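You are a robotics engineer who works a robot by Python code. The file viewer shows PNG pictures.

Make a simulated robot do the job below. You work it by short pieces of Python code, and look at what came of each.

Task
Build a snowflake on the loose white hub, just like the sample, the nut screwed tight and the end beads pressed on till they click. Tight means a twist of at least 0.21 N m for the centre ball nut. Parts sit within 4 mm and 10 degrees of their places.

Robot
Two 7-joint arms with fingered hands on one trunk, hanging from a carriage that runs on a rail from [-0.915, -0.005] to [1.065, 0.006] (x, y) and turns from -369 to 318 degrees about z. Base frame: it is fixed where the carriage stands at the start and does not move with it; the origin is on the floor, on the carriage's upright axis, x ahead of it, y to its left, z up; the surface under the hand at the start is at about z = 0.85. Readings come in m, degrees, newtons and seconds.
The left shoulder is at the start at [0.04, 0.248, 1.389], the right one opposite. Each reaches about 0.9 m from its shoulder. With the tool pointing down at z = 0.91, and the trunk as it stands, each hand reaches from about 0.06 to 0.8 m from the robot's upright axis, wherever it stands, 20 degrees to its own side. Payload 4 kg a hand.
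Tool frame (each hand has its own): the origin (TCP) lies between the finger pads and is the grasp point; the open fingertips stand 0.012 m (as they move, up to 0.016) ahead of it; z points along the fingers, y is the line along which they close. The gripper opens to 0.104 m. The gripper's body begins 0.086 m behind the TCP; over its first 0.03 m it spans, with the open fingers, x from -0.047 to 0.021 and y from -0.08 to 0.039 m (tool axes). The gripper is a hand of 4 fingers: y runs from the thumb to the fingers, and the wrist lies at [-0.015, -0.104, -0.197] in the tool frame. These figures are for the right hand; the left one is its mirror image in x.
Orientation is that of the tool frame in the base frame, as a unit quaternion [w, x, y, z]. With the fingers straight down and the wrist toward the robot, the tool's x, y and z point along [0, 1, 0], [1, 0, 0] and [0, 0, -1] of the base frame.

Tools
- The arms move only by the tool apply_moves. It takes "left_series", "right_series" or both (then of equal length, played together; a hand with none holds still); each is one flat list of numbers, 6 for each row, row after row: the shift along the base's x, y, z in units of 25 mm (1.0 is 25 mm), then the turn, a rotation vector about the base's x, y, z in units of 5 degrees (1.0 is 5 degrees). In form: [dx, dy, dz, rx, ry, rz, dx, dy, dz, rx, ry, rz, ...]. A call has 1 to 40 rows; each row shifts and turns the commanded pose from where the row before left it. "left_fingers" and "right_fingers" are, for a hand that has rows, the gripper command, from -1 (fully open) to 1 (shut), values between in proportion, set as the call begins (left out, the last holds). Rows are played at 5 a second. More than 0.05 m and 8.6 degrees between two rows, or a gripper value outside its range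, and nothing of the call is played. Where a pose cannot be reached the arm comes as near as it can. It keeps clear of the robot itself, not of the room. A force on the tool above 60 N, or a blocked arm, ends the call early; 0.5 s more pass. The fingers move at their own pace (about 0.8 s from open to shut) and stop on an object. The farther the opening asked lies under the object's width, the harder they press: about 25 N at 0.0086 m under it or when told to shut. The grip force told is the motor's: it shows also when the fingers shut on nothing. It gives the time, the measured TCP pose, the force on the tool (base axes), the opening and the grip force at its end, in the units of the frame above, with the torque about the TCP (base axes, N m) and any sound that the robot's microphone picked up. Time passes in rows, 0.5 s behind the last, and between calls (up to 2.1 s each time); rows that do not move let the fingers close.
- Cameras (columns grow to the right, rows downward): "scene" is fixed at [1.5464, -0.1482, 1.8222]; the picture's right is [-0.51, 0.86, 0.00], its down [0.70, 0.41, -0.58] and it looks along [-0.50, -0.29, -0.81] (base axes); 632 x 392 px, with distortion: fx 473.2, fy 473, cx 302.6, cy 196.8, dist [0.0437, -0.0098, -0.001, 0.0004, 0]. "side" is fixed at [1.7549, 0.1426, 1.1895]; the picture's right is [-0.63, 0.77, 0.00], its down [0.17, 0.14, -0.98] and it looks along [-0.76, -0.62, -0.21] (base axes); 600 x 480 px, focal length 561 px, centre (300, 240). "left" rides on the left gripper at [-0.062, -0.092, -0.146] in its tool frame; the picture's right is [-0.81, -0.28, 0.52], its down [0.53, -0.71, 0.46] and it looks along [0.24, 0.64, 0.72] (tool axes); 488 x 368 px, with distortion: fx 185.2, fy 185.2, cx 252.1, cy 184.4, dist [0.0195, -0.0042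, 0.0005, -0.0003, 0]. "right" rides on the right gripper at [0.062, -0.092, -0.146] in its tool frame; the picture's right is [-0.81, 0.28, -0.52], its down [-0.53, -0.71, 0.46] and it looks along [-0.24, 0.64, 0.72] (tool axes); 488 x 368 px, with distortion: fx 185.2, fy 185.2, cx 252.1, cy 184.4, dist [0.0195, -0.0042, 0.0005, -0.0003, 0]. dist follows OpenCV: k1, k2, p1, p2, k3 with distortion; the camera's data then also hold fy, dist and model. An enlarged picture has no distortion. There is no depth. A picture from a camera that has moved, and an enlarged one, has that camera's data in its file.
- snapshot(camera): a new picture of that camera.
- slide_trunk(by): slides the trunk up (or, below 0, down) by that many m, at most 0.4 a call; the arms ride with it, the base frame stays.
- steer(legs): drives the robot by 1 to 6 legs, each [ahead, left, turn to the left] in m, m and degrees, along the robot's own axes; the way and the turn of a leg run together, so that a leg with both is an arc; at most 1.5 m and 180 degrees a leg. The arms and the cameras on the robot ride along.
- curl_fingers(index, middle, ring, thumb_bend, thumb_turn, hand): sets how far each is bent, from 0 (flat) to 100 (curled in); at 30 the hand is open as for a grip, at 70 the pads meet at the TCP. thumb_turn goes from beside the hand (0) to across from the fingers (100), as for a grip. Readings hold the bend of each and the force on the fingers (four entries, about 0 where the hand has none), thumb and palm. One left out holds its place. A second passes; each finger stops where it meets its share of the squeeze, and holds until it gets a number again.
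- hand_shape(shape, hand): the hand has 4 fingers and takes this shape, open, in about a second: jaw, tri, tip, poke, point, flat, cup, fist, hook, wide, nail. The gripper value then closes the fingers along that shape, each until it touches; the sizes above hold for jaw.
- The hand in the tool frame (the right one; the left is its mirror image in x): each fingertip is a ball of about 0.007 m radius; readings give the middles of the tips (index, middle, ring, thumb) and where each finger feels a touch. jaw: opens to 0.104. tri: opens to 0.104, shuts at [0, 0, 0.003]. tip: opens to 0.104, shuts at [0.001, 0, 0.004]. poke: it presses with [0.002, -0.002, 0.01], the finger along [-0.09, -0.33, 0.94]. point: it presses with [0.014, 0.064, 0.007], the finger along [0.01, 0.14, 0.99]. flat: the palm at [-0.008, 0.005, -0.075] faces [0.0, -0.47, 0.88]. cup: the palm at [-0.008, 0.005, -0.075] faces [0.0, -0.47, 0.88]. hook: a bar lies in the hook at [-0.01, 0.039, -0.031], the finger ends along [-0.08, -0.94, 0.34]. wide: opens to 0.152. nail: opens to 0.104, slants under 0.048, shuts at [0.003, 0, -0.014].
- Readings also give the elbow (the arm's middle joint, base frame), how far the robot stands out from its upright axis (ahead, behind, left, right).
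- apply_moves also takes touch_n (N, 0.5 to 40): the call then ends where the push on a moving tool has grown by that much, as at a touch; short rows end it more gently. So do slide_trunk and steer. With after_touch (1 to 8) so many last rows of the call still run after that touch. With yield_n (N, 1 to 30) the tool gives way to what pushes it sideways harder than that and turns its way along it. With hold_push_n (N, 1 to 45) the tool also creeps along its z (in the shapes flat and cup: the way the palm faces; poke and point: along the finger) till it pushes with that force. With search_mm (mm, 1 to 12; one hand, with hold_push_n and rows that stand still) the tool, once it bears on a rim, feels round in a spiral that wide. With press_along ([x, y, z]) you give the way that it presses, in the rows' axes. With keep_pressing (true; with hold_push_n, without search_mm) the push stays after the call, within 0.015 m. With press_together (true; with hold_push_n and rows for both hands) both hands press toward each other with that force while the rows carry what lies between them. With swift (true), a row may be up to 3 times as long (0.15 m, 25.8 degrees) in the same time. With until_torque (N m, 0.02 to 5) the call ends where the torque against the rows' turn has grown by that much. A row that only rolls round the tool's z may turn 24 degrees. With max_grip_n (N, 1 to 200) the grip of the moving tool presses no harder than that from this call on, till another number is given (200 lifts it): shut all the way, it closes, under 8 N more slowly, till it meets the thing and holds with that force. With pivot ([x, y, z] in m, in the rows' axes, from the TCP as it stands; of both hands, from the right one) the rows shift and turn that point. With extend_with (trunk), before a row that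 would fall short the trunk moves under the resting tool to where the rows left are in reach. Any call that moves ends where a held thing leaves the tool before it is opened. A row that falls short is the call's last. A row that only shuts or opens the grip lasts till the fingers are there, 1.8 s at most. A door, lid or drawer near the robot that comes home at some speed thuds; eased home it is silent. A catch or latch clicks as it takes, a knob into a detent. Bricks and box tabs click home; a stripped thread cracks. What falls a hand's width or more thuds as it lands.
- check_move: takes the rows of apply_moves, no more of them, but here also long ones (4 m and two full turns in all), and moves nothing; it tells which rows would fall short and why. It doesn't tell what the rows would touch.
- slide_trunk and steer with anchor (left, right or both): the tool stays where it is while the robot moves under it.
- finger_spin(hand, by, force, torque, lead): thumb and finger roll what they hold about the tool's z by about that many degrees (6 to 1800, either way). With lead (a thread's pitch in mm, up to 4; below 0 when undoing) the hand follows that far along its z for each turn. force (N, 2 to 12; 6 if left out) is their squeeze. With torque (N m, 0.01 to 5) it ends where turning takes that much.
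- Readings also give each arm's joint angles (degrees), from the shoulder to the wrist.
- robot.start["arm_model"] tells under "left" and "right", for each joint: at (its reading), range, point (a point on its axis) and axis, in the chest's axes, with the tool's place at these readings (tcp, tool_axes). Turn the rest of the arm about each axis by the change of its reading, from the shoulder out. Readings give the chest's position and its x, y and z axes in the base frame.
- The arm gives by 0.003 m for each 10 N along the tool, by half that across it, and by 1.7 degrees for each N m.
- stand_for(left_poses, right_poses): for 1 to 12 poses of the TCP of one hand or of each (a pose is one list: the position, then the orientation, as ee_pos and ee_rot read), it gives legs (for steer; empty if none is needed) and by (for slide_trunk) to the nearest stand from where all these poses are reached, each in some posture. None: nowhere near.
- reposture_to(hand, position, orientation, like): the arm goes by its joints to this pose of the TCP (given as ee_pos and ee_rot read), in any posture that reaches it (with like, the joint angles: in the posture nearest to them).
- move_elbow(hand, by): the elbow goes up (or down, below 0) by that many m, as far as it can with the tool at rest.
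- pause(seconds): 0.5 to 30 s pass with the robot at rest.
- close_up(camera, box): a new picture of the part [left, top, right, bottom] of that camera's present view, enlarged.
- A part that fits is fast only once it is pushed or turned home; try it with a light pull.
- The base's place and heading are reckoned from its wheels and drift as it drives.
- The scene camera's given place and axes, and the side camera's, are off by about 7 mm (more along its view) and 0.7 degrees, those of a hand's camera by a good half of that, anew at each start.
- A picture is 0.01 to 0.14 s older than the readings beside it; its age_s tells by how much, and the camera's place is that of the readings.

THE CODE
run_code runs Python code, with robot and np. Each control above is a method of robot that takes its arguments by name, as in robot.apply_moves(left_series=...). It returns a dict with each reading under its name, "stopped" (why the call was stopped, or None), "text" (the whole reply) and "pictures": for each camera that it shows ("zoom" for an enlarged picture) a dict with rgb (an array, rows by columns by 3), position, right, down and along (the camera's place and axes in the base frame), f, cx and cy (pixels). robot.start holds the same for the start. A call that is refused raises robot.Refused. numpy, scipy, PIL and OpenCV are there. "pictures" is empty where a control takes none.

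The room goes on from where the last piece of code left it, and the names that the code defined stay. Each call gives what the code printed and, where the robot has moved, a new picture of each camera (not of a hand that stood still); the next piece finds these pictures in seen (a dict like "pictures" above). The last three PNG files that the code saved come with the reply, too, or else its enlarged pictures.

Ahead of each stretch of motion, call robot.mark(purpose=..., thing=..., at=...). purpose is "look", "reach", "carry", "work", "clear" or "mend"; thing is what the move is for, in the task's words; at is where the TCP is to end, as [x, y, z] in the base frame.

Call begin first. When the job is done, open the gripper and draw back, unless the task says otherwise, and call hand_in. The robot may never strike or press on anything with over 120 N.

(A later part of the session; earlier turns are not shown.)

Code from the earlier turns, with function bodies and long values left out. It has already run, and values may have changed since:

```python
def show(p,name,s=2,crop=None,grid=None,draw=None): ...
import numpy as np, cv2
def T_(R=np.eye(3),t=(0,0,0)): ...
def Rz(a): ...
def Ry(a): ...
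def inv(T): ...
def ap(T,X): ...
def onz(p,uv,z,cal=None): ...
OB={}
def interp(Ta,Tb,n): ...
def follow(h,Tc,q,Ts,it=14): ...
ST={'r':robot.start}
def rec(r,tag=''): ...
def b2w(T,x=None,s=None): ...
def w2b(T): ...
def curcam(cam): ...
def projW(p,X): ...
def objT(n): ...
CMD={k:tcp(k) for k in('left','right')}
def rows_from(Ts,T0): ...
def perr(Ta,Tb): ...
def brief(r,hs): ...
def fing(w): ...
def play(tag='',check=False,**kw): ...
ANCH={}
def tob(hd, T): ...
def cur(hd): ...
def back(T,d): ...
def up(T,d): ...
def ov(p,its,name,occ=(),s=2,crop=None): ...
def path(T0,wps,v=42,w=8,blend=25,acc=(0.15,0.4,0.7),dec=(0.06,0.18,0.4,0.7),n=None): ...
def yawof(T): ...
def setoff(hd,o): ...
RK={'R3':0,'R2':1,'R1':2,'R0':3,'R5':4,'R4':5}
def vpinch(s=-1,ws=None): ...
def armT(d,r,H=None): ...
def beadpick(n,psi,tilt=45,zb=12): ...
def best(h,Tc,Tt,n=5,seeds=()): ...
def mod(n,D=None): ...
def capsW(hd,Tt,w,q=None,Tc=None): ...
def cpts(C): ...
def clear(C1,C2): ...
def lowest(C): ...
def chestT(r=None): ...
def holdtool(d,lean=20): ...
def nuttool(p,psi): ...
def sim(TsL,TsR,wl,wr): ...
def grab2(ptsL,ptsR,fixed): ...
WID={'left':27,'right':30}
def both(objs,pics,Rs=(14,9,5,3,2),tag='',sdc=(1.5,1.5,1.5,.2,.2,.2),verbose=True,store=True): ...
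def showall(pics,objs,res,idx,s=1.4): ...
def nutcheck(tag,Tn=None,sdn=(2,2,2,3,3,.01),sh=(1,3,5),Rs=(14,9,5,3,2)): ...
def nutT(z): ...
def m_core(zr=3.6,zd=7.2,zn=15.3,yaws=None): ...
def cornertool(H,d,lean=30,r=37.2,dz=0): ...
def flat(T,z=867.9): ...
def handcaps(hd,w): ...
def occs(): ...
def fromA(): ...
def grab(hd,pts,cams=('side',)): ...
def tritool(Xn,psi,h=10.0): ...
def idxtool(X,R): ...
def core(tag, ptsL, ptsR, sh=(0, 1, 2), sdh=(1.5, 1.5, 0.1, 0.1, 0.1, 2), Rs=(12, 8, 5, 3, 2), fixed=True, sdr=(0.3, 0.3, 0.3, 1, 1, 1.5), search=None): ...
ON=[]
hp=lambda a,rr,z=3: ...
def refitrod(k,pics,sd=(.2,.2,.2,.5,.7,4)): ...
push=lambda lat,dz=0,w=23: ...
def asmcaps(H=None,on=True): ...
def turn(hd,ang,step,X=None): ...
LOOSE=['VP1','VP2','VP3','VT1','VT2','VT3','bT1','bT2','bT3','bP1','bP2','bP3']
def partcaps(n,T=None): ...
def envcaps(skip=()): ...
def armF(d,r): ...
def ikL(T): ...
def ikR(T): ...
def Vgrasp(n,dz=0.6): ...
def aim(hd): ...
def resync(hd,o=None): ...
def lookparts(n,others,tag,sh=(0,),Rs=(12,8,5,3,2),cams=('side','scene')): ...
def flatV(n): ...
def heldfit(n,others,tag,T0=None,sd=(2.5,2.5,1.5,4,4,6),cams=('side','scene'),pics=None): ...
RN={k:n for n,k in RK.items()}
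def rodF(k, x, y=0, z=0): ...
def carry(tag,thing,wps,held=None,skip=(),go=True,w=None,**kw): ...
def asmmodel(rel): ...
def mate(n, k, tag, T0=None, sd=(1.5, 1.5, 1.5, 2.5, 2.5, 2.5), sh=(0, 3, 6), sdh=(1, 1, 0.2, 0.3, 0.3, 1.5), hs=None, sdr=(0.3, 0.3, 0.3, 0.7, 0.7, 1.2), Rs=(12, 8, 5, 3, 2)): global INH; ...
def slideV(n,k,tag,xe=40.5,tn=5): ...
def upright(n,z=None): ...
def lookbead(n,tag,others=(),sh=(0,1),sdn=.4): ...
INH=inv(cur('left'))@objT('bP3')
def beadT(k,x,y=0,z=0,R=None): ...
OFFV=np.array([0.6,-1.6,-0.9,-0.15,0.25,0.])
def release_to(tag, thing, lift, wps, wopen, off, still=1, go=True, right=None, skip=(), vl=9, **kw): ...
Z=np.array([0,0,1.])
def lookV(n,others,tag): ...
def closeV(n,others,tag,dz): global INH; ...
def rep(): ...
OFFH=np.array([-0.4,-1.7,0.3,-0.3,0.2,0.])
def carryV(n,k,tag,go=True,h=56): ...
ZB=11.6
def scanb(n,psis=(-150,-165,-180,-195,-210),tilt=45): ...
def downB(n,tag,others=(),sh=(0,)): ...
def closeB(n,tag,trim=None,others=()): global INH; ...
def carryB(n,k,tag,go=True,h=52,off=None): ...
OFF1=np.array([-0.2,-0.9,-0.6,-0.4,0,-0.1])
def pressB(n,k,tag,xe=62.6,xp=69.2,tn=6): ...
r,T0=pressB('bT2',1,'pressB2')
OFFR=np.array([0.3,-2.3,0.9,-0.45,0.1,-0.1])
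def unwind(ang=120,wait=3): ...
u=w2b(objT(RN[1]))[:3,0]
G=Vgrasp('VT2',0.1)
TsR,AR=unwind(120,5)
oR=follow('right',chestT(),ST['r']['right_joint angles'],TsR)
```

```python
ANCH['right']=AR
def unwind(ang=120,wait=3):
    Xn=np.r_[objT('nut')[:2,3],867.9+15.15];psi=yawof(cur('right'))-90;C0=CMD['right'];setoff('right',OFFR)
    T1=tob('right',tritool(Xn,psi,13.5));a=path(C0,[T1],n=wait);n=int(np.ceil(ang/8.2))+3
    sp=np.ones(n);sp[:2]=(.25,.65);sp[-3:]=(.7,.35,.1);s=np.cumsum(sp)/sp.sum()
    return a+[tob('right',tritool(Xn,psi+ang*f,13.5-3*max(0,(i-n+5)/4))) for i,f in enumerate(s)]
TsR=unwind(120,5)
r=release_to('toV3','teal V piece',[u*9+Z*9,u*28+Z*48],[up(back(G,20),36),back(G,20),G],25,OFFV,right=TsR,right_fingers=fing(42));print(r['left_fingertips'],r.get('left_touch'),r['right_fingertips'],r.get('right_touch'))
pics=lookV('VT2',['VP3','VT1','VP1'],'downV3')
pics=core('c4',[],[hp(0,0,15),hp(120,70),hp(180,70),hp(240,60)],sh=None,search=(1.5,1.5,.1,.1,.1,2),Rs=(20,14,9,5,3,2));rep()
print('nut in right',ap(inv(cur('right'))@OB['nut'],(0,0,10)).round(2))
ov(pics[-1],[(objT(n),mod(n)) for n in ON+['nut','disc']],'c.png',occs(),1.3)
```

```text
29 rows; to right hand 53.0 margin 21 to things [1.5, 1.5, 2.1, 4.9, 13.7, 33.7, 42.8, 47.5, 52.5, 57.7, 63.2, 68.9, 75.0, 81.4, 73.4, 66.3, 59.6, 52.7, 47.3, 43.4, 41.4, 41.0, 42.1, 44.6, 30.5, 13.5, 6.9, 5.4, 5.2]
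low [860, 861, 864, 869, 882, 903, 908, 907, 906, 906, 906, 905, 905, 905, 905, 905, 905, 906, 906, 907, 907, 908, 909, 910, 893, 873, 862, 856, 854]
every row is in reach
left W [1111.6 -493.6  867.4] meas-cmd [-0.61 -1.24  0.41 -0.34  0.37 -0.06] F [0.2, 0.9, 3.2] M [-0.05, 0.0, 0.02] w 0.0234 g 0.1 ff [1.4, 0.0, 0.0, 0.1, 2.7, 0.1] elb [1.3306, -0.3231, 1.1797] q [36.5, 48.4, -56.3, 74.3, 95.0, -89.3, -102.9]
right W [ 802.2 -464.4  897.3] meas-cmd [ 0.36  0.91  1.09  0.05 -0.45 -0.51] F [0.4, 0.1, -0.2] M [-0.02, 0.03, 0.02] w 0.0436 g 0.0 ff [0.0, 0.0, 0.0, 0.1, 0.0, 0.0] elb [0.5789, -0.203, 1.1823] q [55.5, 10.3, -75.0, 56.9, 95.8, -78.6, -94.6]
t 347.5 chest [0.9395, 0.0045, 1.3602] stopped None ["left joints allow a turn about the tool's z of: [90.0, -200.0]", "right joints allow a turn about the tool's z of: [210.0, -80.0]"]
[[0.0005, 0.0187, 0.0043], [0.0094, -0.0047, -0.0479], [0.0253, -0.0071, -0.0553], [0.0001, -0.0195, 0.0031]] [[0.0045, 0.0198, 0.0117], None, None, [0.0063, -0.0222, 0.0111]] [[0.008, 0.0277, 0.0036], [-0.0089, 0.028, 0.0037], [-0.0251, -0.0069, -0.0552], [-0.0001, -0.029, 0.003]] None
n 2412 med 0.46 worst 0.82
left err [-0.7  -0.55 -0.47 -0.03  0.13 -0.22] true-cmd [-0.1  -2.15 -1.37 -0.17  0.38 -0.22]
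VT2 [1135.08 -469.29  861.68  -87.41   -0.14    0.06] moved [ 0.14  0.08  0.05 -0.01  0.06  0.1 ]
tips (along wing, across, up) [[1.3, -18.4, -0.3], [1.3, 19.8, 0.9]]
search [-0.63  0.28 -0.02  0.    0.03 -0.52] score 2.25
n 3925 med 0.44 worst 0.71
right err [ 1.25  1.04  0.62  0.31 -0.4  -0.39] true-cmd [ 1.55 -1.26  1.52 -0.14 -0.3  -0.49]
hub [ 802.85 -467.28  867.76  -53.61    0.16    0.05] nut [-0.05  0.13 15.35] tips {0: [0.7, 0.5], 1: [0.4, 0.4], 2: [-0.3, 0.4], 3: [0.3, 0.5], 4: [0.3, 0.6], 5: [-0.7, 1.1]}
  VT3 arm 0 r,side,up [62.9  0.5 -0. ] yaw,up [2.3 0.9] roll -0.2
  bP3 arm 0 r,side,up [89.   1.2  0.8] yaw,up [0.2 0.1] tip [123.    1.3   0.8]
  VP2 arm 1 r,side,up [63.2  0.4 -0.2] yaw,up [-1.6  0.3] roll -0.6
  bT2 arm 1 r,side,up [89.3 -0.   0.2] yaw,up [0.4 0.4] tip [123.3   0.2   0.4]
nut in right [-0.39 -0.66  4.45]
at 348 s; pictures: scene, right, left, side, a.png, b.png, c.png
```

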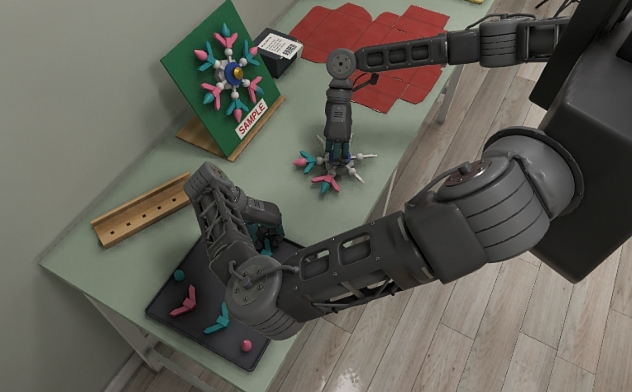

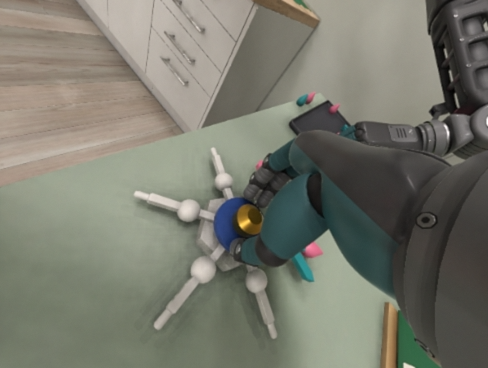

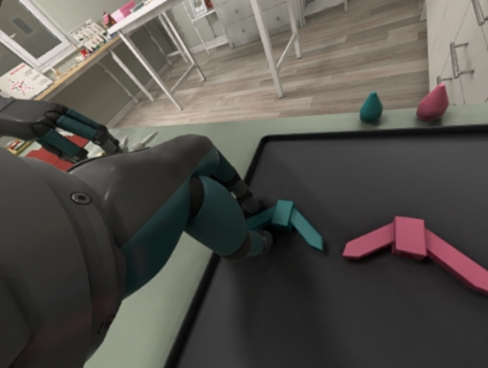

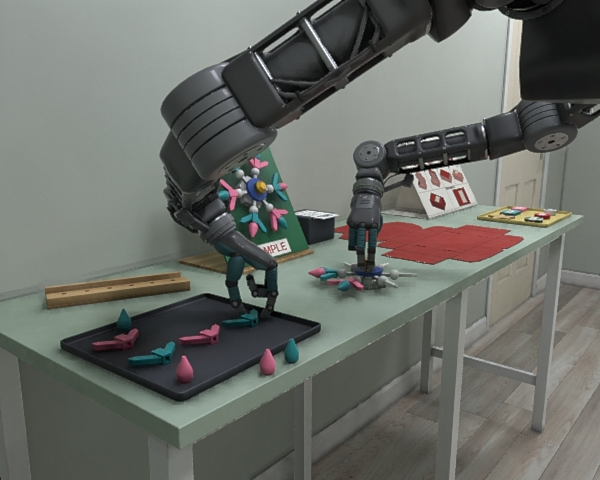

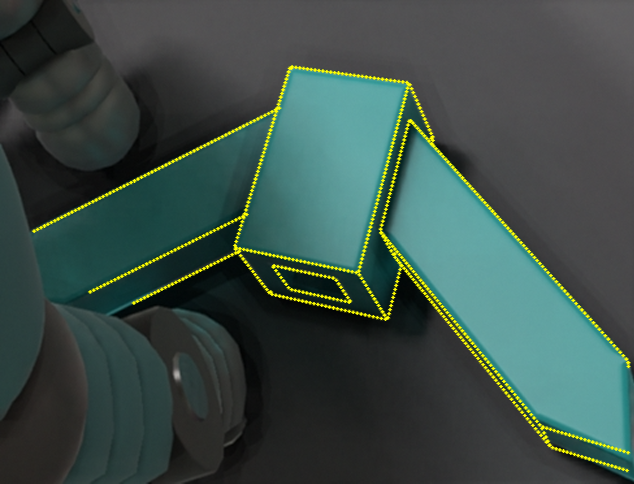

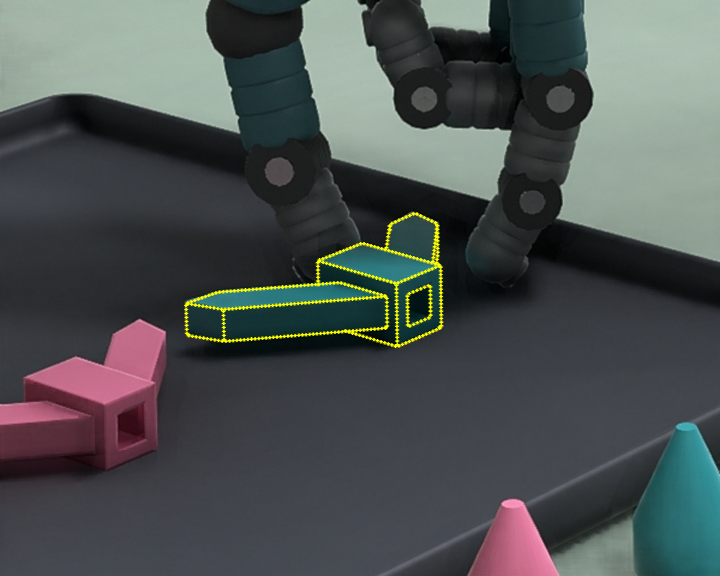

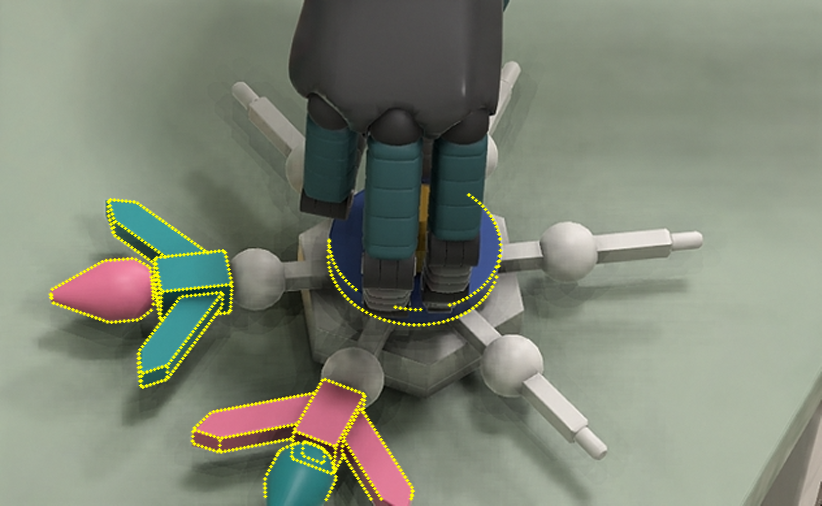

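```python
def closeBoth(n,others,tag,dz,dR=(0,0,0)):
    global INH
    r=play(tag,left=[up(CMD['left'],dz)]*3,right=[T_(t=dR)@CMD['right']]*3,left_fingers=1.0,right_fingers=1.0,max_grip_n=16);WID['left']=11;WID['right']=29;print(r['left_fingertips'],r.get('left_touch'),r['right_fingertips'],r.get('right_touch'))
    pics=heldfit(n,others,tag);INH=inv(cur('left'))@objT(n);print('pinch point in tool',ap(INH,vpinch()).round(2))
    ov(pics[0],[(objT(n),mod(n))],'a.png',occs(),1.3)
    d=yawof(cur('right'))-90-yawof(objT('hub'))
    pics=core(tag+'c',[],[hp(0,0,15),hp(d+103,70),hp(d+163,70),hp(d+43,70)],sh=None,search=(1.5,1.5,.1,.1,.1,2),Rs=(14,9,5,3,2));rep()
    print('nut in right',ap(inv(cur('right'))@OB['nut'],(0,0,10)).round(2))
    ov(pics[-1],[(objT(n),mod(n)) for n in ON+['nut','disc']],'c.png',occs(),1.3)
closeBoth('VT2',['VP3','VT1','VP1'],'closeV3',1.6,(0,0,-0.5))
```

```text
left W [1112.7 -492.4  866.8] meas-cmd [ 0.49 -0.14 -1.79 -0.19  0.3  -0.05] F [-0.1, -0.7, -0.2] M [0.01, 0.02, -0.01] w 0.0038 g 15.8 ff [11.1, 0.1, 0.0, 0.1, 11.1, 0.0] elb [1.3301, -0.327, 1.1784] q [36.4, 48.5, -56.2, 74.4, 95.1, -89.4, -102.9]
right W [ 802.5 -464.1  897.5] meas-cmd [ 0.66  1.21  1.79  0.05 -0.45 -0.51] F [0.4, 1.1, 0.2] M [0.03, -0.03, 0.0] w 0.0255 g 6.5 ff [0.7, 0.4, 0.0, 0.0, 0.6, 0.0] elb [0.5789, -0.203, 1.1823] q [55.5, 10.3, -75.0, 56.9, 95.8, -78.6, -94.5]
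t 348.6 chest [0.9394, 0.0047, 1.3602] stopped None ["left joints allow a turn about the tool's z of: [90.0, -200.0]", "right joints allow a turn about the tool's z of: [210.0, -80.0]"]
[[-0.0011, 0.0074, 0.0048], [0.0093, -0.0045, -0.049], [0.0253, -0.0065, -0.0569], [0.0003, -0.0117, 0.0027]] [[-0.0012, 0.0046, 0.0036], None, None, [-0.0002, -0.0069, 0.0033]] [[0.0095, 0.0178, 0.0048], [-0.0084, 0.0196, 0.0042], [-0.0251, -0.0069, -0.0552], [0.0006, -0.0216, 0.003]] [[0.0059, 0.0131, 0.0039], [-0.0056, 0.0144, 0.0035], None, [-0.0003, -0.0157, 0.0028]]
search [ 1.25 -0.02  0.28  1.07 -1.96 -2.68] score 1.97
n 2198 med 0.44 worst 0.76
left err [ 0.78  0.52 -1.04 -0.05  0.09  0.02] true-cmd [ 0.68 -1.63 -2.41 -0.22  0.47 -0.2 ]
VT2 [1137.32 -471.48  861.75  -90.23   -1.85    1.21] moved [ 2.25 -2.19  0.15 -1.82 -1.25 -2.81]
pinch point in tool [-0.27 -1.03  3.36]
search [ 0.   -0.04  0.03  0.01  0.01  0.29] score 2.29
n 3459 med 0.35 worst 0.4
right err [ 0.45  0.55  0.69  0.1  -0.02 -0.08] true-cmd [ 2.01 -0.69  2.01 -0.   -0.42 -0.65]
hub [ 802.91 -467.41  867.79  -53.33    0.12    0.15] nut [-0.12  0.08 15.26] tips {0: [0.9, 0.5], 1: [0.4, 0.5], 2: [-0.1, 0.1], 3: [0.4, 0.3], 4: [0.3, 0.6], 5: [-0.7, 1.1]}
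  VT3 arm 0 r,side,up [62.8  0.6 -0.1] yaw,up [2.4 0.5] roll -0.2
  bP3 arm 0 r,side,up [89.   1.4  0.7] yaw,up [ 0.2 -0. ] tip [123.    1.6   0.7]
  VP2 arm 1 r,side,up [63.2  0.5 -0.2] yaw,up [-1.4  0.2] roll -0.6
  bT2 arm 1 r,side,up [89.3  0.2  0.2] yaw,up [0.4 0.3] tip [123.3   0.4   0.4]
nut in right [-0.72 -1.56  4.33]
at 349 s; pictures: scene, right, left, side, a.png, c.png
```

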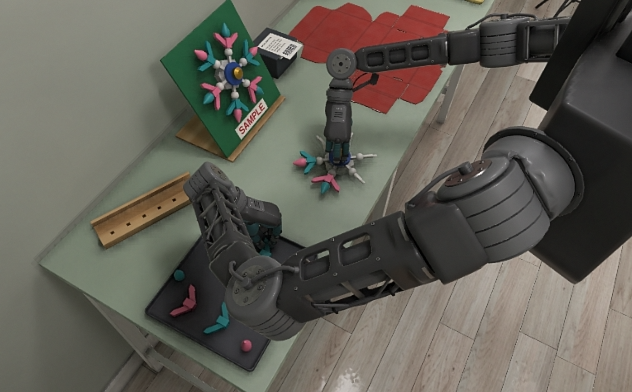

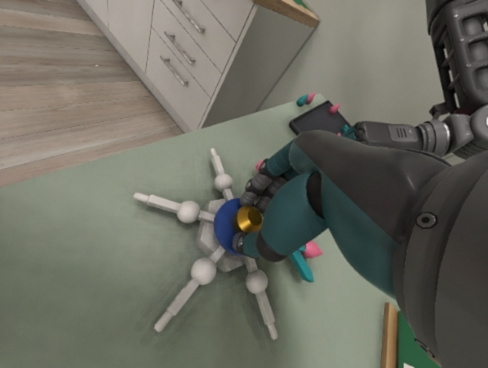

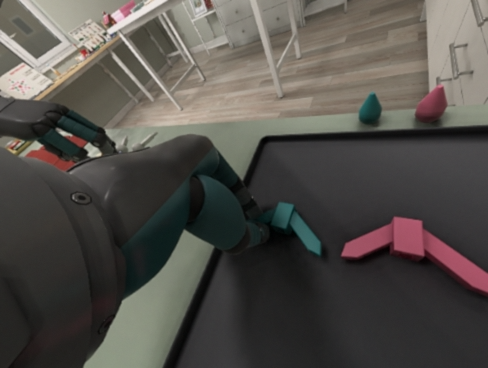

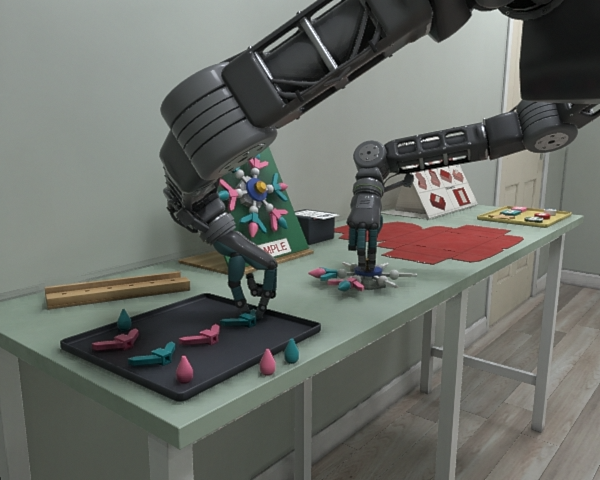

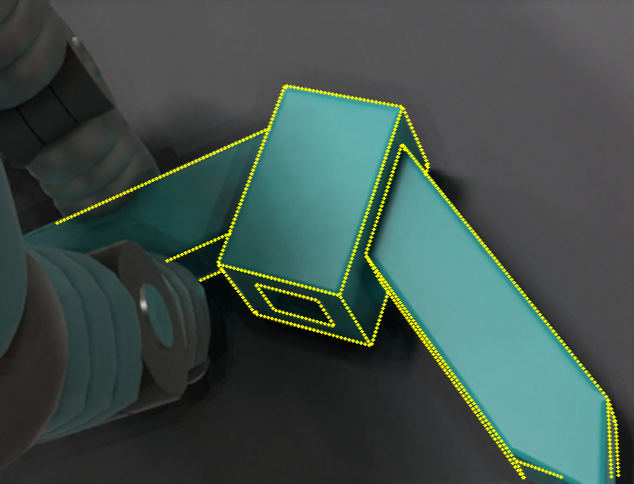

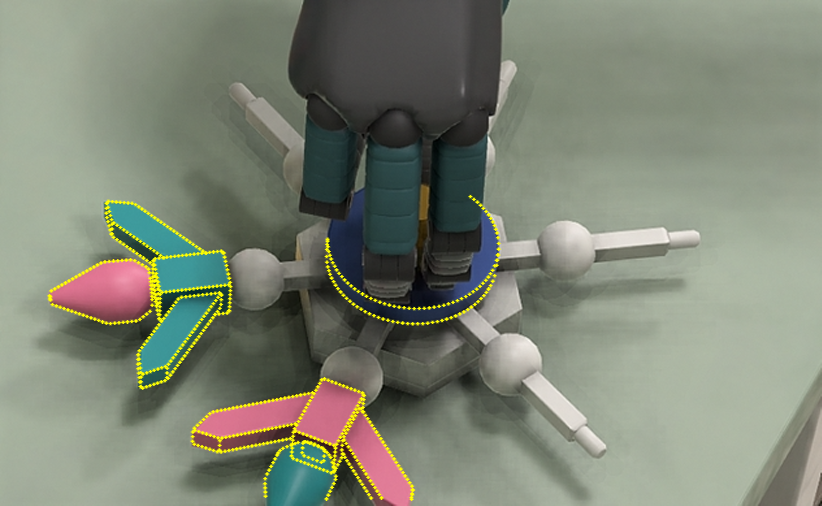

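```python
def moveA(H):
    H0=objT('hub')
    for m in list(RK)+['disc','nut']+ON: OB[m]=H@inv(H0)@objT(m)
    OB['hub']=H.copy()
def turnCarry(n,k,tag,dend=-53.0,go=True,press=4.5):
    save={m:np.array(OB[m]).copy() for m in OB};AL,AR=ANCH['left'],ANCH['right']
    H0=objT('hub');ang=(dend-(yawof(H0)+60*k)+180)%360-180;R0=cur('right');X0=objT('nut')[:3,3];X1=np.r_[801,-468,X0[2]];o0=perr(R0,b2w(CMD['right']))
    m=int(np.ceil(abs(ang)/8.2))+3;sp=np.ones(m);sp[:2]=(.25,.65);sp[-3:]=(.7,.35,.1);s=np.cumsum(sp)/sp.sum();TsR=[CMD['right']]*2;Hs=[H0]*2
    for f in s:
        D=T_(t=X0+(X1-X0)*f)@T_(Rz(ang*f))@T_(t=-X0);setoff('right',o0+(OFFR-o0)*f);TsR.append(tob('right',D@R0));Hs.append(D@H0)
    TsR+=[up(TsR[-1],-press*f) for f in(.4,.8,1)];Hs+=[Hs[-1]]*3
    moveA(Hs[-1]);setoff('left',OFFH);T0=cur('left')
    wps=[up(T0,56),rodF(k,116,0,42)@inv(INH),rodF(k,99,0,1)@inv(INH),rodF(k,84.5)@inv(INH)]
    TsL=path(CMD['left'],[tob('left',T) for T in wps],blend=25,n=len(TsR)-2);TsL+=[TsL[-1]]*2
    Tc=chestT();oL=follow('left',Tc,ST['r']['left_joint angles'],TsL);oR=follow('right',Tc,ST['r']['right_joint angles'],TsR)
    print('ang',round(ang,1),len(TsR),'hands',min(clear(capsW('left',a,11,p[0],Tc),capsW('right',b,29,q[0],Tc))[0].item() for a,b,p,q in zip(TsL,TsR,oL,oR)),'things',[clear(capsW('left',b2w(T),11)+partcaps(n,b2w(T)@INH),asmcaps(H)+envcaps([n]))[0].item() for T,H in zip(TsL,Hs)])
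    t=robot.check_move(left_series=rows_from(TsL,CMD['left']),right_series=rows_from(TsR,CMD['right']))['text'];print(t.split('\n')[0])
    if not go or 'every row is in reach' not in t:
        OB.update(save);ANCH['left'],ANCH['right']=AL,AR;return
    robot.mark(purpose='carry',thing=('teal' if n[1]=='T' else 'pink')+' V piece',at=(TsL[-1][:3,3]/1000).round(4).tolist())
    r=play(tag,left=TsL,right=TsR);LOOSE.remove(n);setoff('right',OFFR+[0,0,press*0.6,0,0,0]);print(r['right_fingertips'],r.get('right_touch'));return r
turnCarry('VT2',2,'carryV3',go=False)
```

```text
ang -119.7 23 hands 70.2 things [10.2, 14.5, 25.8, 45.6, 61.2, 73.5, 88.5, 105.1, 100.2, 92.6, 83.0, 75.3, 69.4, 64.4, 61.1, 50.2, 29.0, 14.8, 6.8, 3.0, 1.8, 1.8, 1.8]
every row is in reach
at 349 s; pictures: scene, side
```

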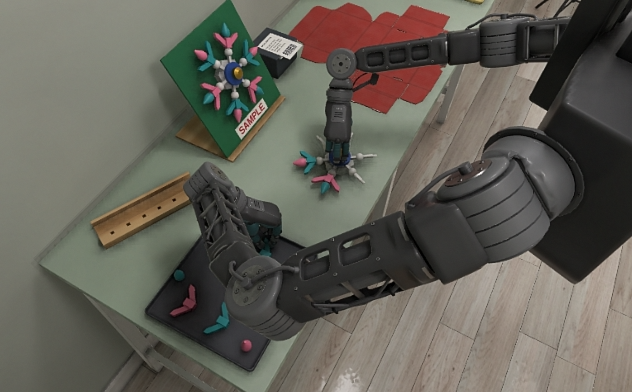

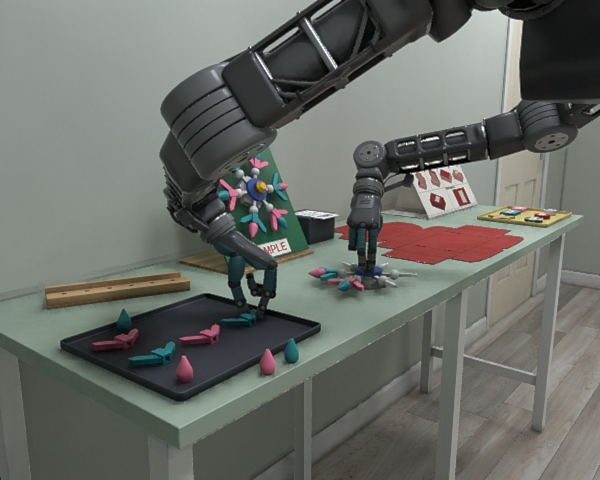

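```python
r=rec(robot.pause(seconds=0.5),'grip');print(r['right_gripper_force'],r['right_finger forces'],r['left_finger forces'])
if r['right_finger forces'][4]>8:
    r=turnCarry('VT2',2,'carryV3')
    pics=mate('VT2',2,'preV3',hs=(1.5,1.5,.1,.2,.2,3),Rs=(18,12,8,5,3,2),sh=(0,3,7));rep()
```

```text
11.0 [3.3, 4.6, 0.0, 0.0, 8.1, 0.1] [16.2, 0.0, 0.0, 0.1, 16.2, 0.1]
ang -119.7 23 hands 70.2 things [10.2, 14.5, 25.8, 45.6, 61.2, 73.5, 88.5, 105.1, 100.2, 92.6, 83.0, 75.3, 69.4, 64.4, 61.1, 50.2, 29.0, 14.8, 6.8, 3.0, 1.8, 1.8, 1.8]
every row is in reach
left W [ 859.6 -585.   874.1] meas-cmd [-0.64 -0.42 -2.56 -0.54  0.44 -0.12] F [-0.3, -0.5, 0.0] M [0.01, -0.02, 0.01] w 0.0027 g 16.0 ff [16.3, 0.0, 0.0, 0.0, 16.3, 0.1] elb [1.1607, -0.3719, 1.1625] q [48.6, 18.7, -54.9, 47.2, 91.8, -68.1, -73.4]
right W [ 801.6 -468.2  895.8] meas-cmd [ 0.35 -0.97  3.83 -0.36  0.48 -0.21] F [0.0, 2.7, 6.9] M [0.02, 0.03, 0.0] w 0.0221 g 16.0 ff [5.6, 7.6, 0.0, 0.0, 15.6, 0.1] elb [0.5585, -0.0992, 1.0978] q [32.4, 19.4, -66.9, 97.3, 6.3, -70.8, 57.0]
t 354.1 chest [0.94, 0.0058, 1.3577] stopped None ["left joints allow a turn about the tool's z of: [10.0, -180.0]", "right joints allow a turn about the tool's z of: [80.0, -200.0]"]
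[[0.0096, 0.0152, 0.0032], [-0.0098, 0.0184, 0.0028], [-0.025, -0.0046, -0.0655], [-0.0003, -0.0185, 0.0027]] [[0.0061, 0.0136, 0.0035], [-0.0074, 0.0137, 0.0028], None, [-0.0021, -0.0147, 0.003]]
search [ 0.84  0.74 -0.01  0.01  0.    0.36] score 2.14
search [-0.51 -0.35 -0.37  0.64 -2.18 -1.84] score 2.55
n 5273 med 0.32 worst 0.88
left err [-0.06 -0.08 -0.15  0.04  0.08 -0.05] true-cmd [-0.4  -0.57 -3.28 -0.41  0.43  0.01]
right err [ 0.09 -0.05 -0.01 -0.1   0.15  0.02] true-cmd [ 0.13 -2.82  4.09 -0.46  0.37 -0.14]
VT2 on rod 2 xyz, yaw pitch roll [83.68  1.51 -4.53 -1.92 -2.94 -0.34]
hub [ 800.02 -468.92  867.75 -172.52    0.15    0.17] rod in hub [-0.09 -0.14 -0.02 -0.04  0.   -1.27] pinch in tool [-0.19 -0.59  3.51]
  VT3 arm 0 r,side,up [62.8  0.3  0. ] yaw,up [2.6 0.5] roll -0.3
  bP3 arm 0 r,side,up [89.   1.2  0.8] yaw,up [0.1 0. ] tip [123.    1.3   0.8]
  VP2 arm 1 r,side,up [63.3  0.3 -0.2] yaw,up [-1.4  0.4] roll -0.5
  bT2 arm 1 r,side,up [89.1 -0.   0.1] yaw,up [0.1 0.1] tip [123.1   0.    0.2]
at 354 s; pictures: scene, right, left, side, a.png, b.png, c.png
```

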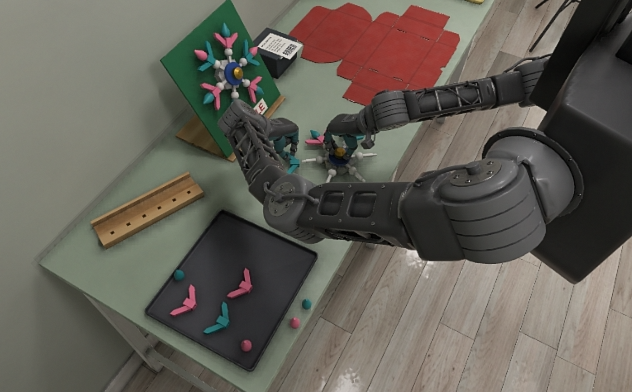

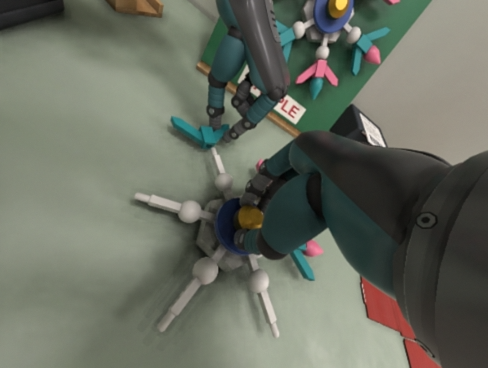

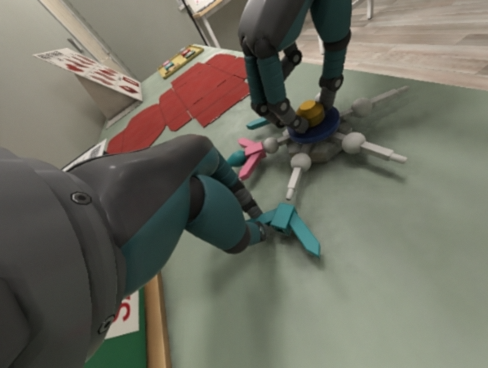

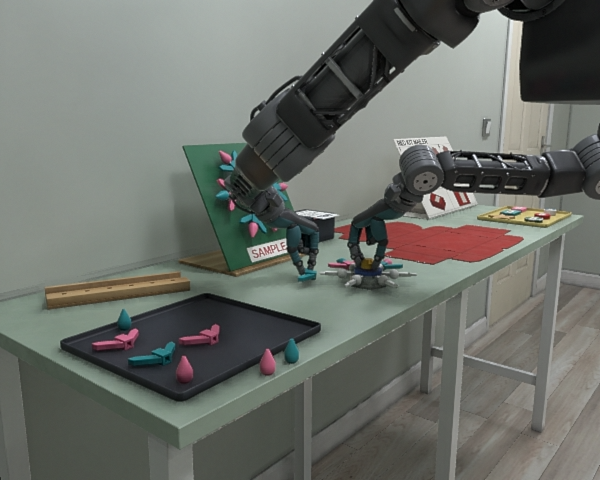

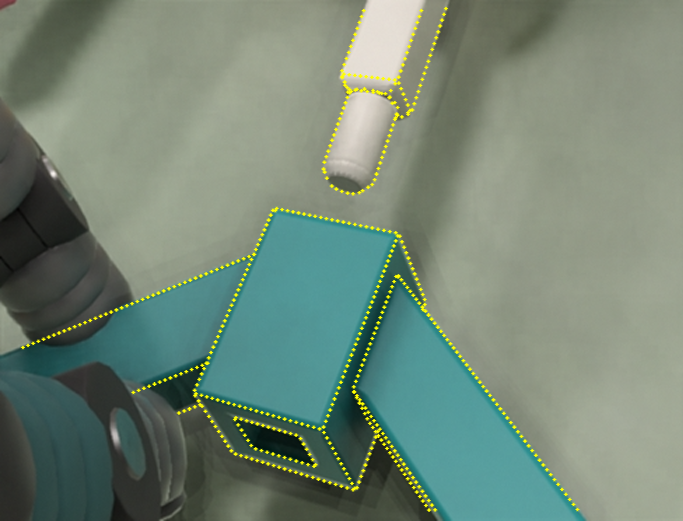

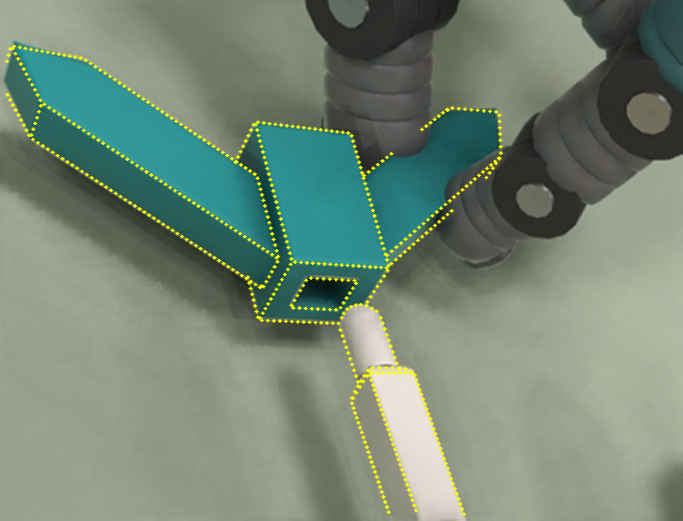

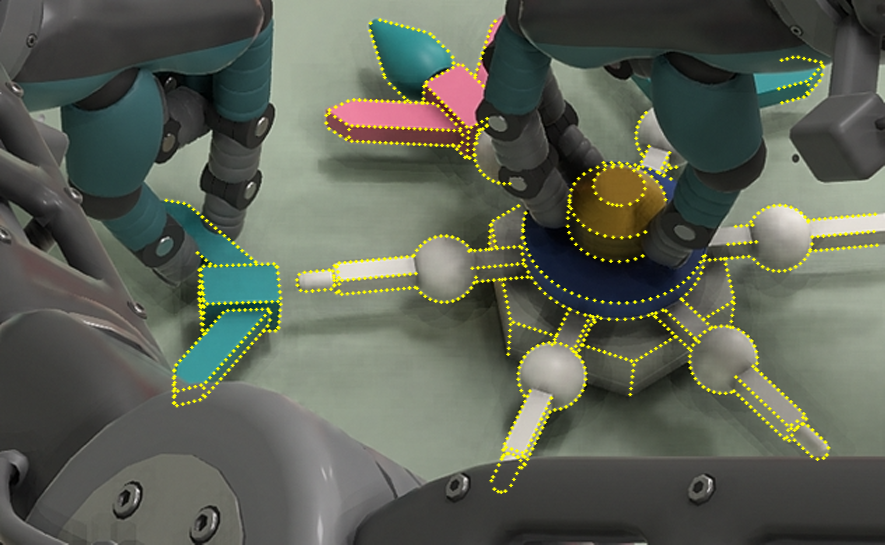

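```python
def slideV(n,k,tag,xe=39.6,tn=5):
    x0=(inv(objT(RN[k]))@objT(n))[0,3];P=lambda x:tob('left',rodF(k,x)@inv(INH));xs=[79.0,77.5,75.8,73.2];x=xs[-1]
    m=int(np.ceil((x-(xe+2))/4.8));xs+=list(np.linspace(x,xe+2,m+1)[1:])+[xe]
    TsL=interp(CMD['left'],P(min(x0-0.8,80.8)),2)+[P(x) for x in xs];o=perr(cur('left'),b2w(CMD['left']))
    robot.mark(purpose='carry',thing=('teal' if n[1]=='T' else 'pink')+' V piece',at=(TsL[-1][:3,3]/1000).round(4).tolist())
    r=play(tag,left=TsL,touch_n=tn);brief(r,('right',))
    if r['stopped']: resync('left',o)
    return r
r=slideV('VT2',2,'slideV3')
pics=mate('VT2',2,'onV3',sh=(0,3,6))
```

```text
left W [ 832.3 -551.9  877.5] meas-cmd [-1.28 -1.   -2.2  -0.53  0.01 -0.11] F [1.6, -0.6, 0.4] M [0.0, 0.01, -0.02] w 0.0023 g 16.3 ff [15.1, 0.0, 0.0, 0.0, 16.4, 0.1] elb [1.1691, -0.359, 1.1499] q [45.4, 19.4, -54.9, 55.1, 90.6, -66.0, -65.6]
t 357.3 chest [0.9401, 0.0055, 1.3576] stopped None ["left joints allow a turn about the tool's z of: [30.0, -180.0]"]
right W [ 801.7 -470.   895.5] meas-cmd [ 0.45 -2.77  3.53 -0.48  0.38 -0.45] F [-0.9, 0.4, 4.6] M [0.02, -0.01, -0.02] w 0.0226 g 15.7 ff [6.7, 10.5, 0.0, 0.1, 15.4, 0.0] elb [0.5587, -0.1001, 1.0987] q [32.3, 19.4, -66.9, 97.2, 6.1, -70.8, 57.1]
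t 357.3 chest [0.9401, 0.0055, 1.3576] stopped None ["left joints allow a turn about the tool's z of: [30.0, -180.0]"]
search [ 0.47  0.12 -0.22 -1.19  0.07 -1.53] score 2.56
n 5468 med 0.31 worst 0.46
left err [-0.13 -0.08  0.21 -0.04 -0.12 -0.17] true-cmd [-0.4  -1.21 -2.26 -0.49  0.1  -0.12]
right err [ 0.03 -0.02 -0.04 -0.08  0.06 -0.  ] true-cmd [ 0.44 -3.51  3.93 -0.58  0.41 -0.22]
VT2 on rod 2 xyz, yaw pitch roll [40.29  0.28  0.23 -1.42  0.64 -1.85]
hub [ 800.76 -469.77  867.8  -172.38    0.18    0.21] rod in hub [-0.21 -0.15 -0.07 -0.35 -0.06 -0.71] pinch in tool [ 0.16 -1.03  3.79]
at 357 s; pictures: scene, left, side, a.png, b.png, c.png
```

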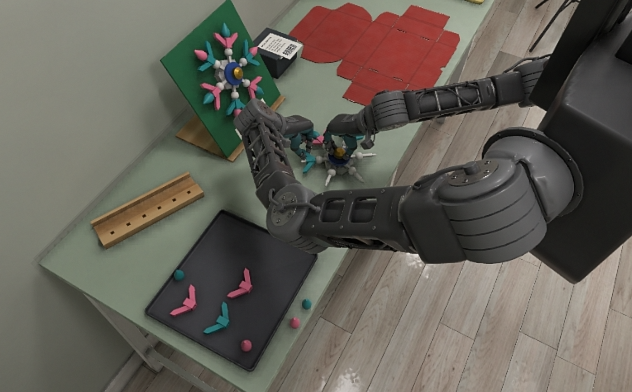

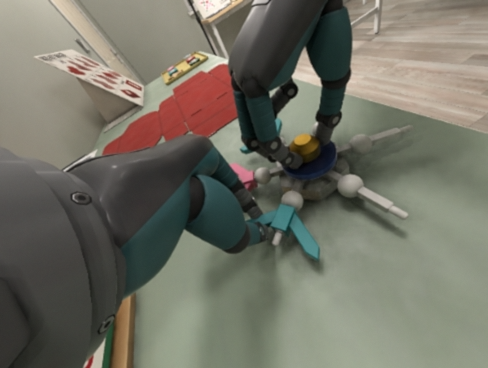

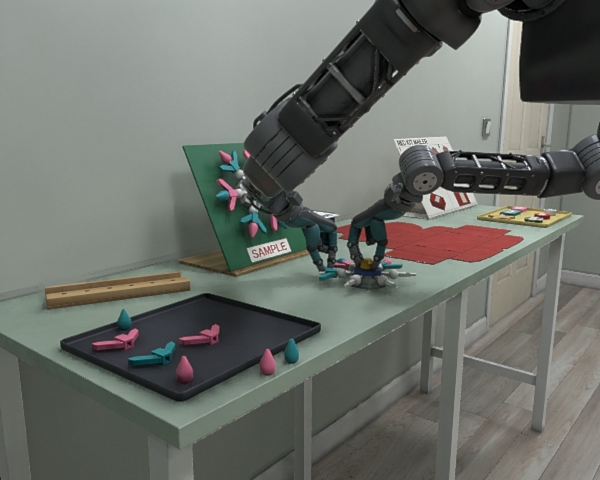

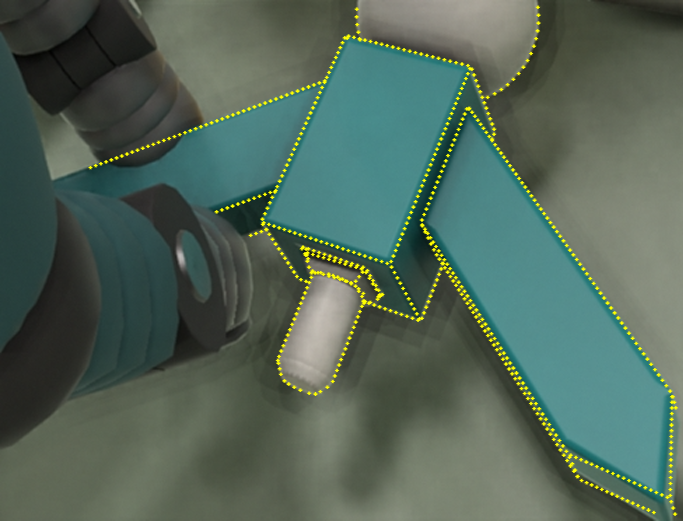

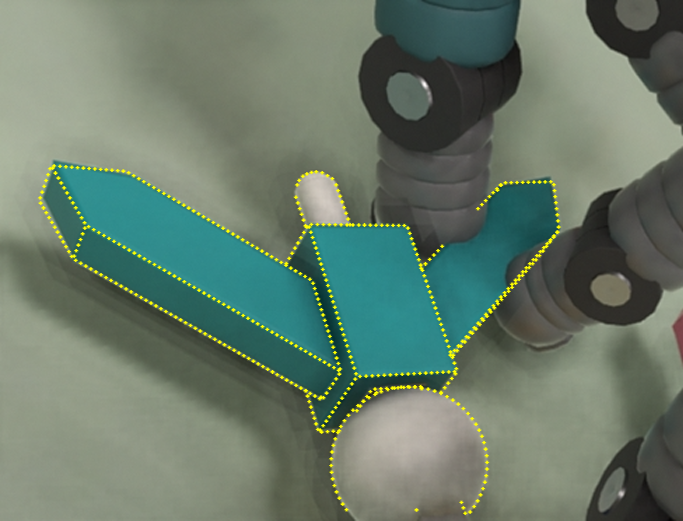

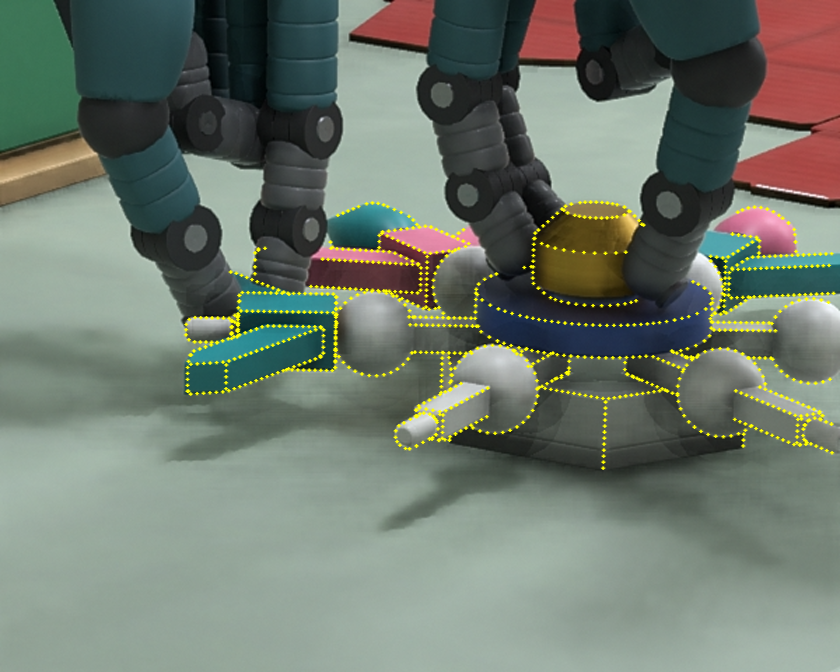

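```python
ON.append('VT2')
bs=curcam('scene');bd=curcam('side')
cs=[(222,209),(319,252),(252,372),(145,314)]
TC=np.array([onz(bs,c,864) for c in cs]);print(TC.round(0))
RIM=[(TC[i]-[0,0,3],TC[(i+1)%4]-[0,0,3],4.) for i in range(4)]
for nm,b,f in(('a.png',bs,3),('b.png',bd,2.5)):
    uv=projW(b,np.vstack([TC,TC[:1]]));c=uv.min(0)-15;d=uv.max(0)+15;show(b,nm,f*1.4,(c[0],c[1],d[0],d[1]),draw=[('l',uv,(255,255,0))])
def rimcaps(): return [(a+(b-a)*i/6,a+(b-a)*(i+1)/6,r) for a,b,r in RIM for i in range(6)]
def scanb(n,psis=(-150,-165,-180,-195,-210),tilt=45):
    for psi in psis:
        G=beadpick(n,psi,tilt,ZB);Ts=path(CMD['left'],[up(CMD['left'],40),w2b(up(G,58)),w2b(G)]);o=follow('left',chestT(),ST['r']['left_joint angles'],Ts)
        t=robot.check_move(left_series=rows_from(Ts,CMD['left']))['text'].split('\n')[0]
        print(n,psi,len(Ts),int(min(p[2] for p in o)),np.round(o[-1][0]),clear(capsW('left',G,31),envcaps([n])),clear(capsW('left',G,31),rimcaps()),t[:90])
scanb('bP1')
```

```text
[[1084. -643.  864.]
 [1068. -380.  864.]
 [1370. -363.  864.]
 [1386. -626.  864.]]
bP1 -150 19 14 [ -4.  95. -77. 116. -69. -51.  93.] (np.float64(37.1), 0, 6) (np.float64(6.5), 4, 11) every row is in reach
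bP1 -165 19 18 [  5.  96. -86. 110. -92. -45. 105.] (np.float64(42.5), 0, 6) (np.float64(7.3), 3, 12) every row is in reach
bP1 -180 19 0 [ 122.  147. -147.  104.  118.  -42. -153.] (np.float64(48.3), 0, 6) (np.float64(5.0), 4, 12) every row is in reach
bP1 -195 19 0 [ 129.  146. -146.   97.  114.  -61. -159.] (np.float64(53.9), 3, 6) (np.float64(4.1), 4, 12) every row is in reach
bP1 -210 19 0 [ 136.  144. -146.   89.  110.  -77. -165.] (np.float64(48.2), 3, 6) (np.float64(4.4), 4, 12) every row is in reach
at 357 s; pictures: scene, side, a.png, b.png
```

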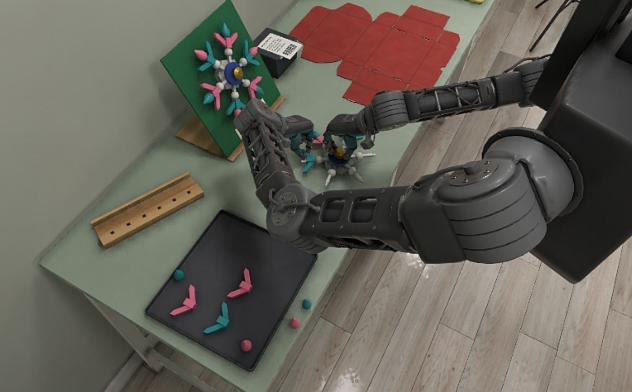

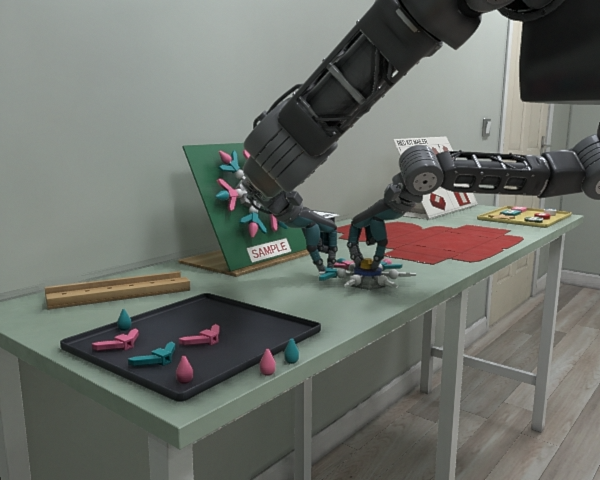

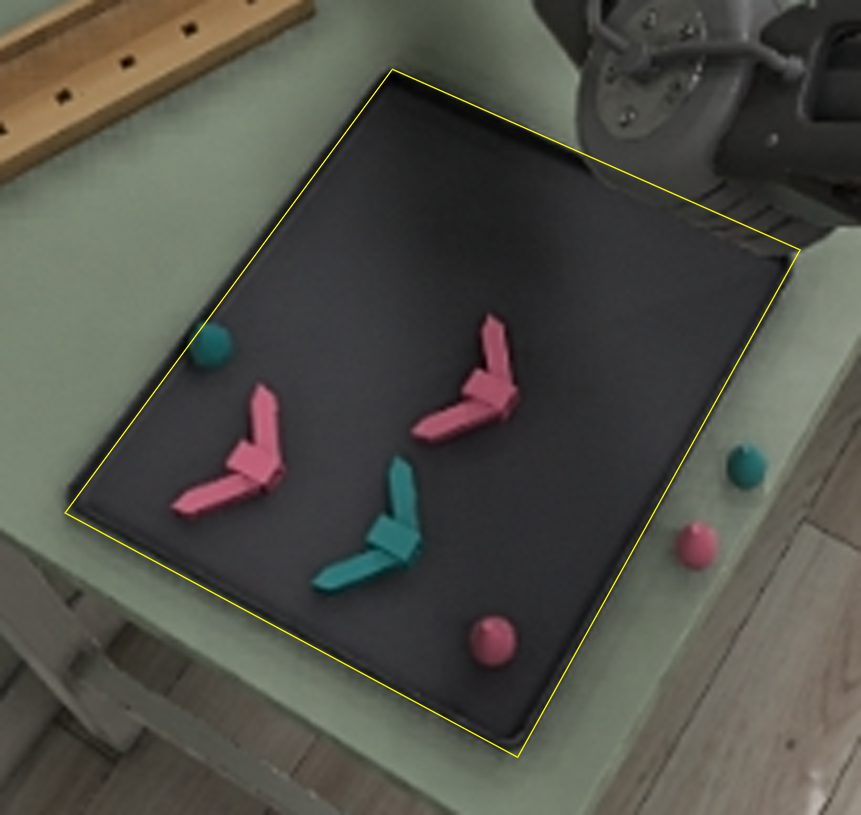

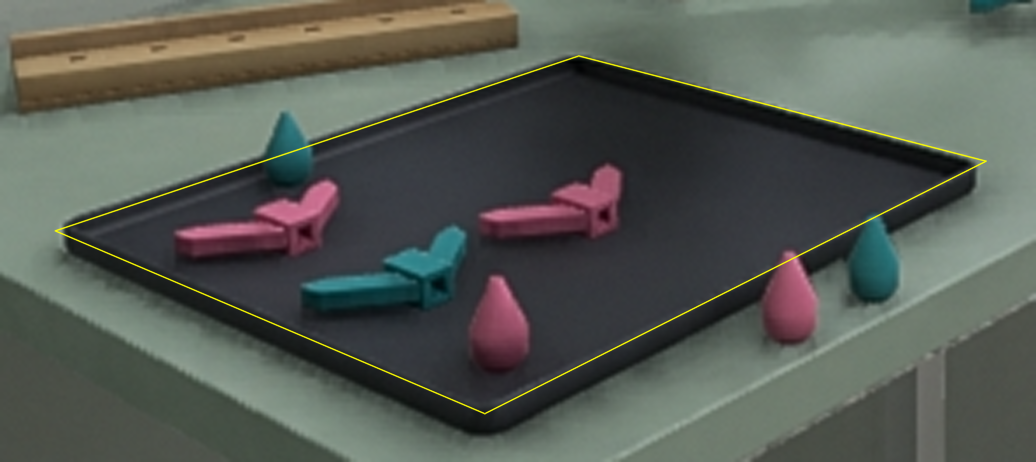

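```python
TC=np.array([[1083,-646,864],[1070,-382,864],[1366,-367,864],[1381,-632,864.]]);RIM=[(TC[i]-[0,0,3],TC[(i+1)%4]-[0,0,3],4.) for i in range(4)]
scanb('bP1',(-130,-142,-150))
PSI=-142;G=beadpick('bP1',PSI,45,ZB);u=w2b(objT(RN[2]))[:3,0];OFFB=np.array([0.6,-1.8,-1.0,-0.35,0,-0.15])
_=release_to('toB3','pink bead',[Z*14,u*14+Z*46],[up(G,60),up(G,33)],17,OFFB,go=False)
```

```text
bP1 -130 19 10 [ -6.  90. -71. 121. -45. -62.  83.] (np.float64(31.2), 0, 6) (np.float64(2.1), 4, 11) every row is in reach
bP1 -142 19 12 [ -6.  93. -74. 118. -59. -55.  88.] (np.float64(34.5), 0, 6) (np.float64(3.2), 4, 11) every row is in reach
bP1 -150 19 14 [ -4.  95. -77. 116. -69. -51.  93.] (np.float64(37.1), 0, 6) (np.float64(4.4), 4, 11) every row is in reach
22 rows; to right hand 32.5 margin 12 to things [0.7, 1.2, 3.2, 8.1, 18.8, 34.6, 40.7, 46.7, 72.6, 103.7, 128.4, 96.8, 73.6, 63.0, 55.4, 53.4, 43.4, 30.3, 23.2, 15.0, 10.4, 8.9]
low [866, 867, 872, 880, 893, 910, 913, 913, 913, 913, 914, 914, 914, 914, 915, 916, 916, 917, 908, 898, 892, 890]
every row is in reach
at 357 s; pictures: scene, side
```

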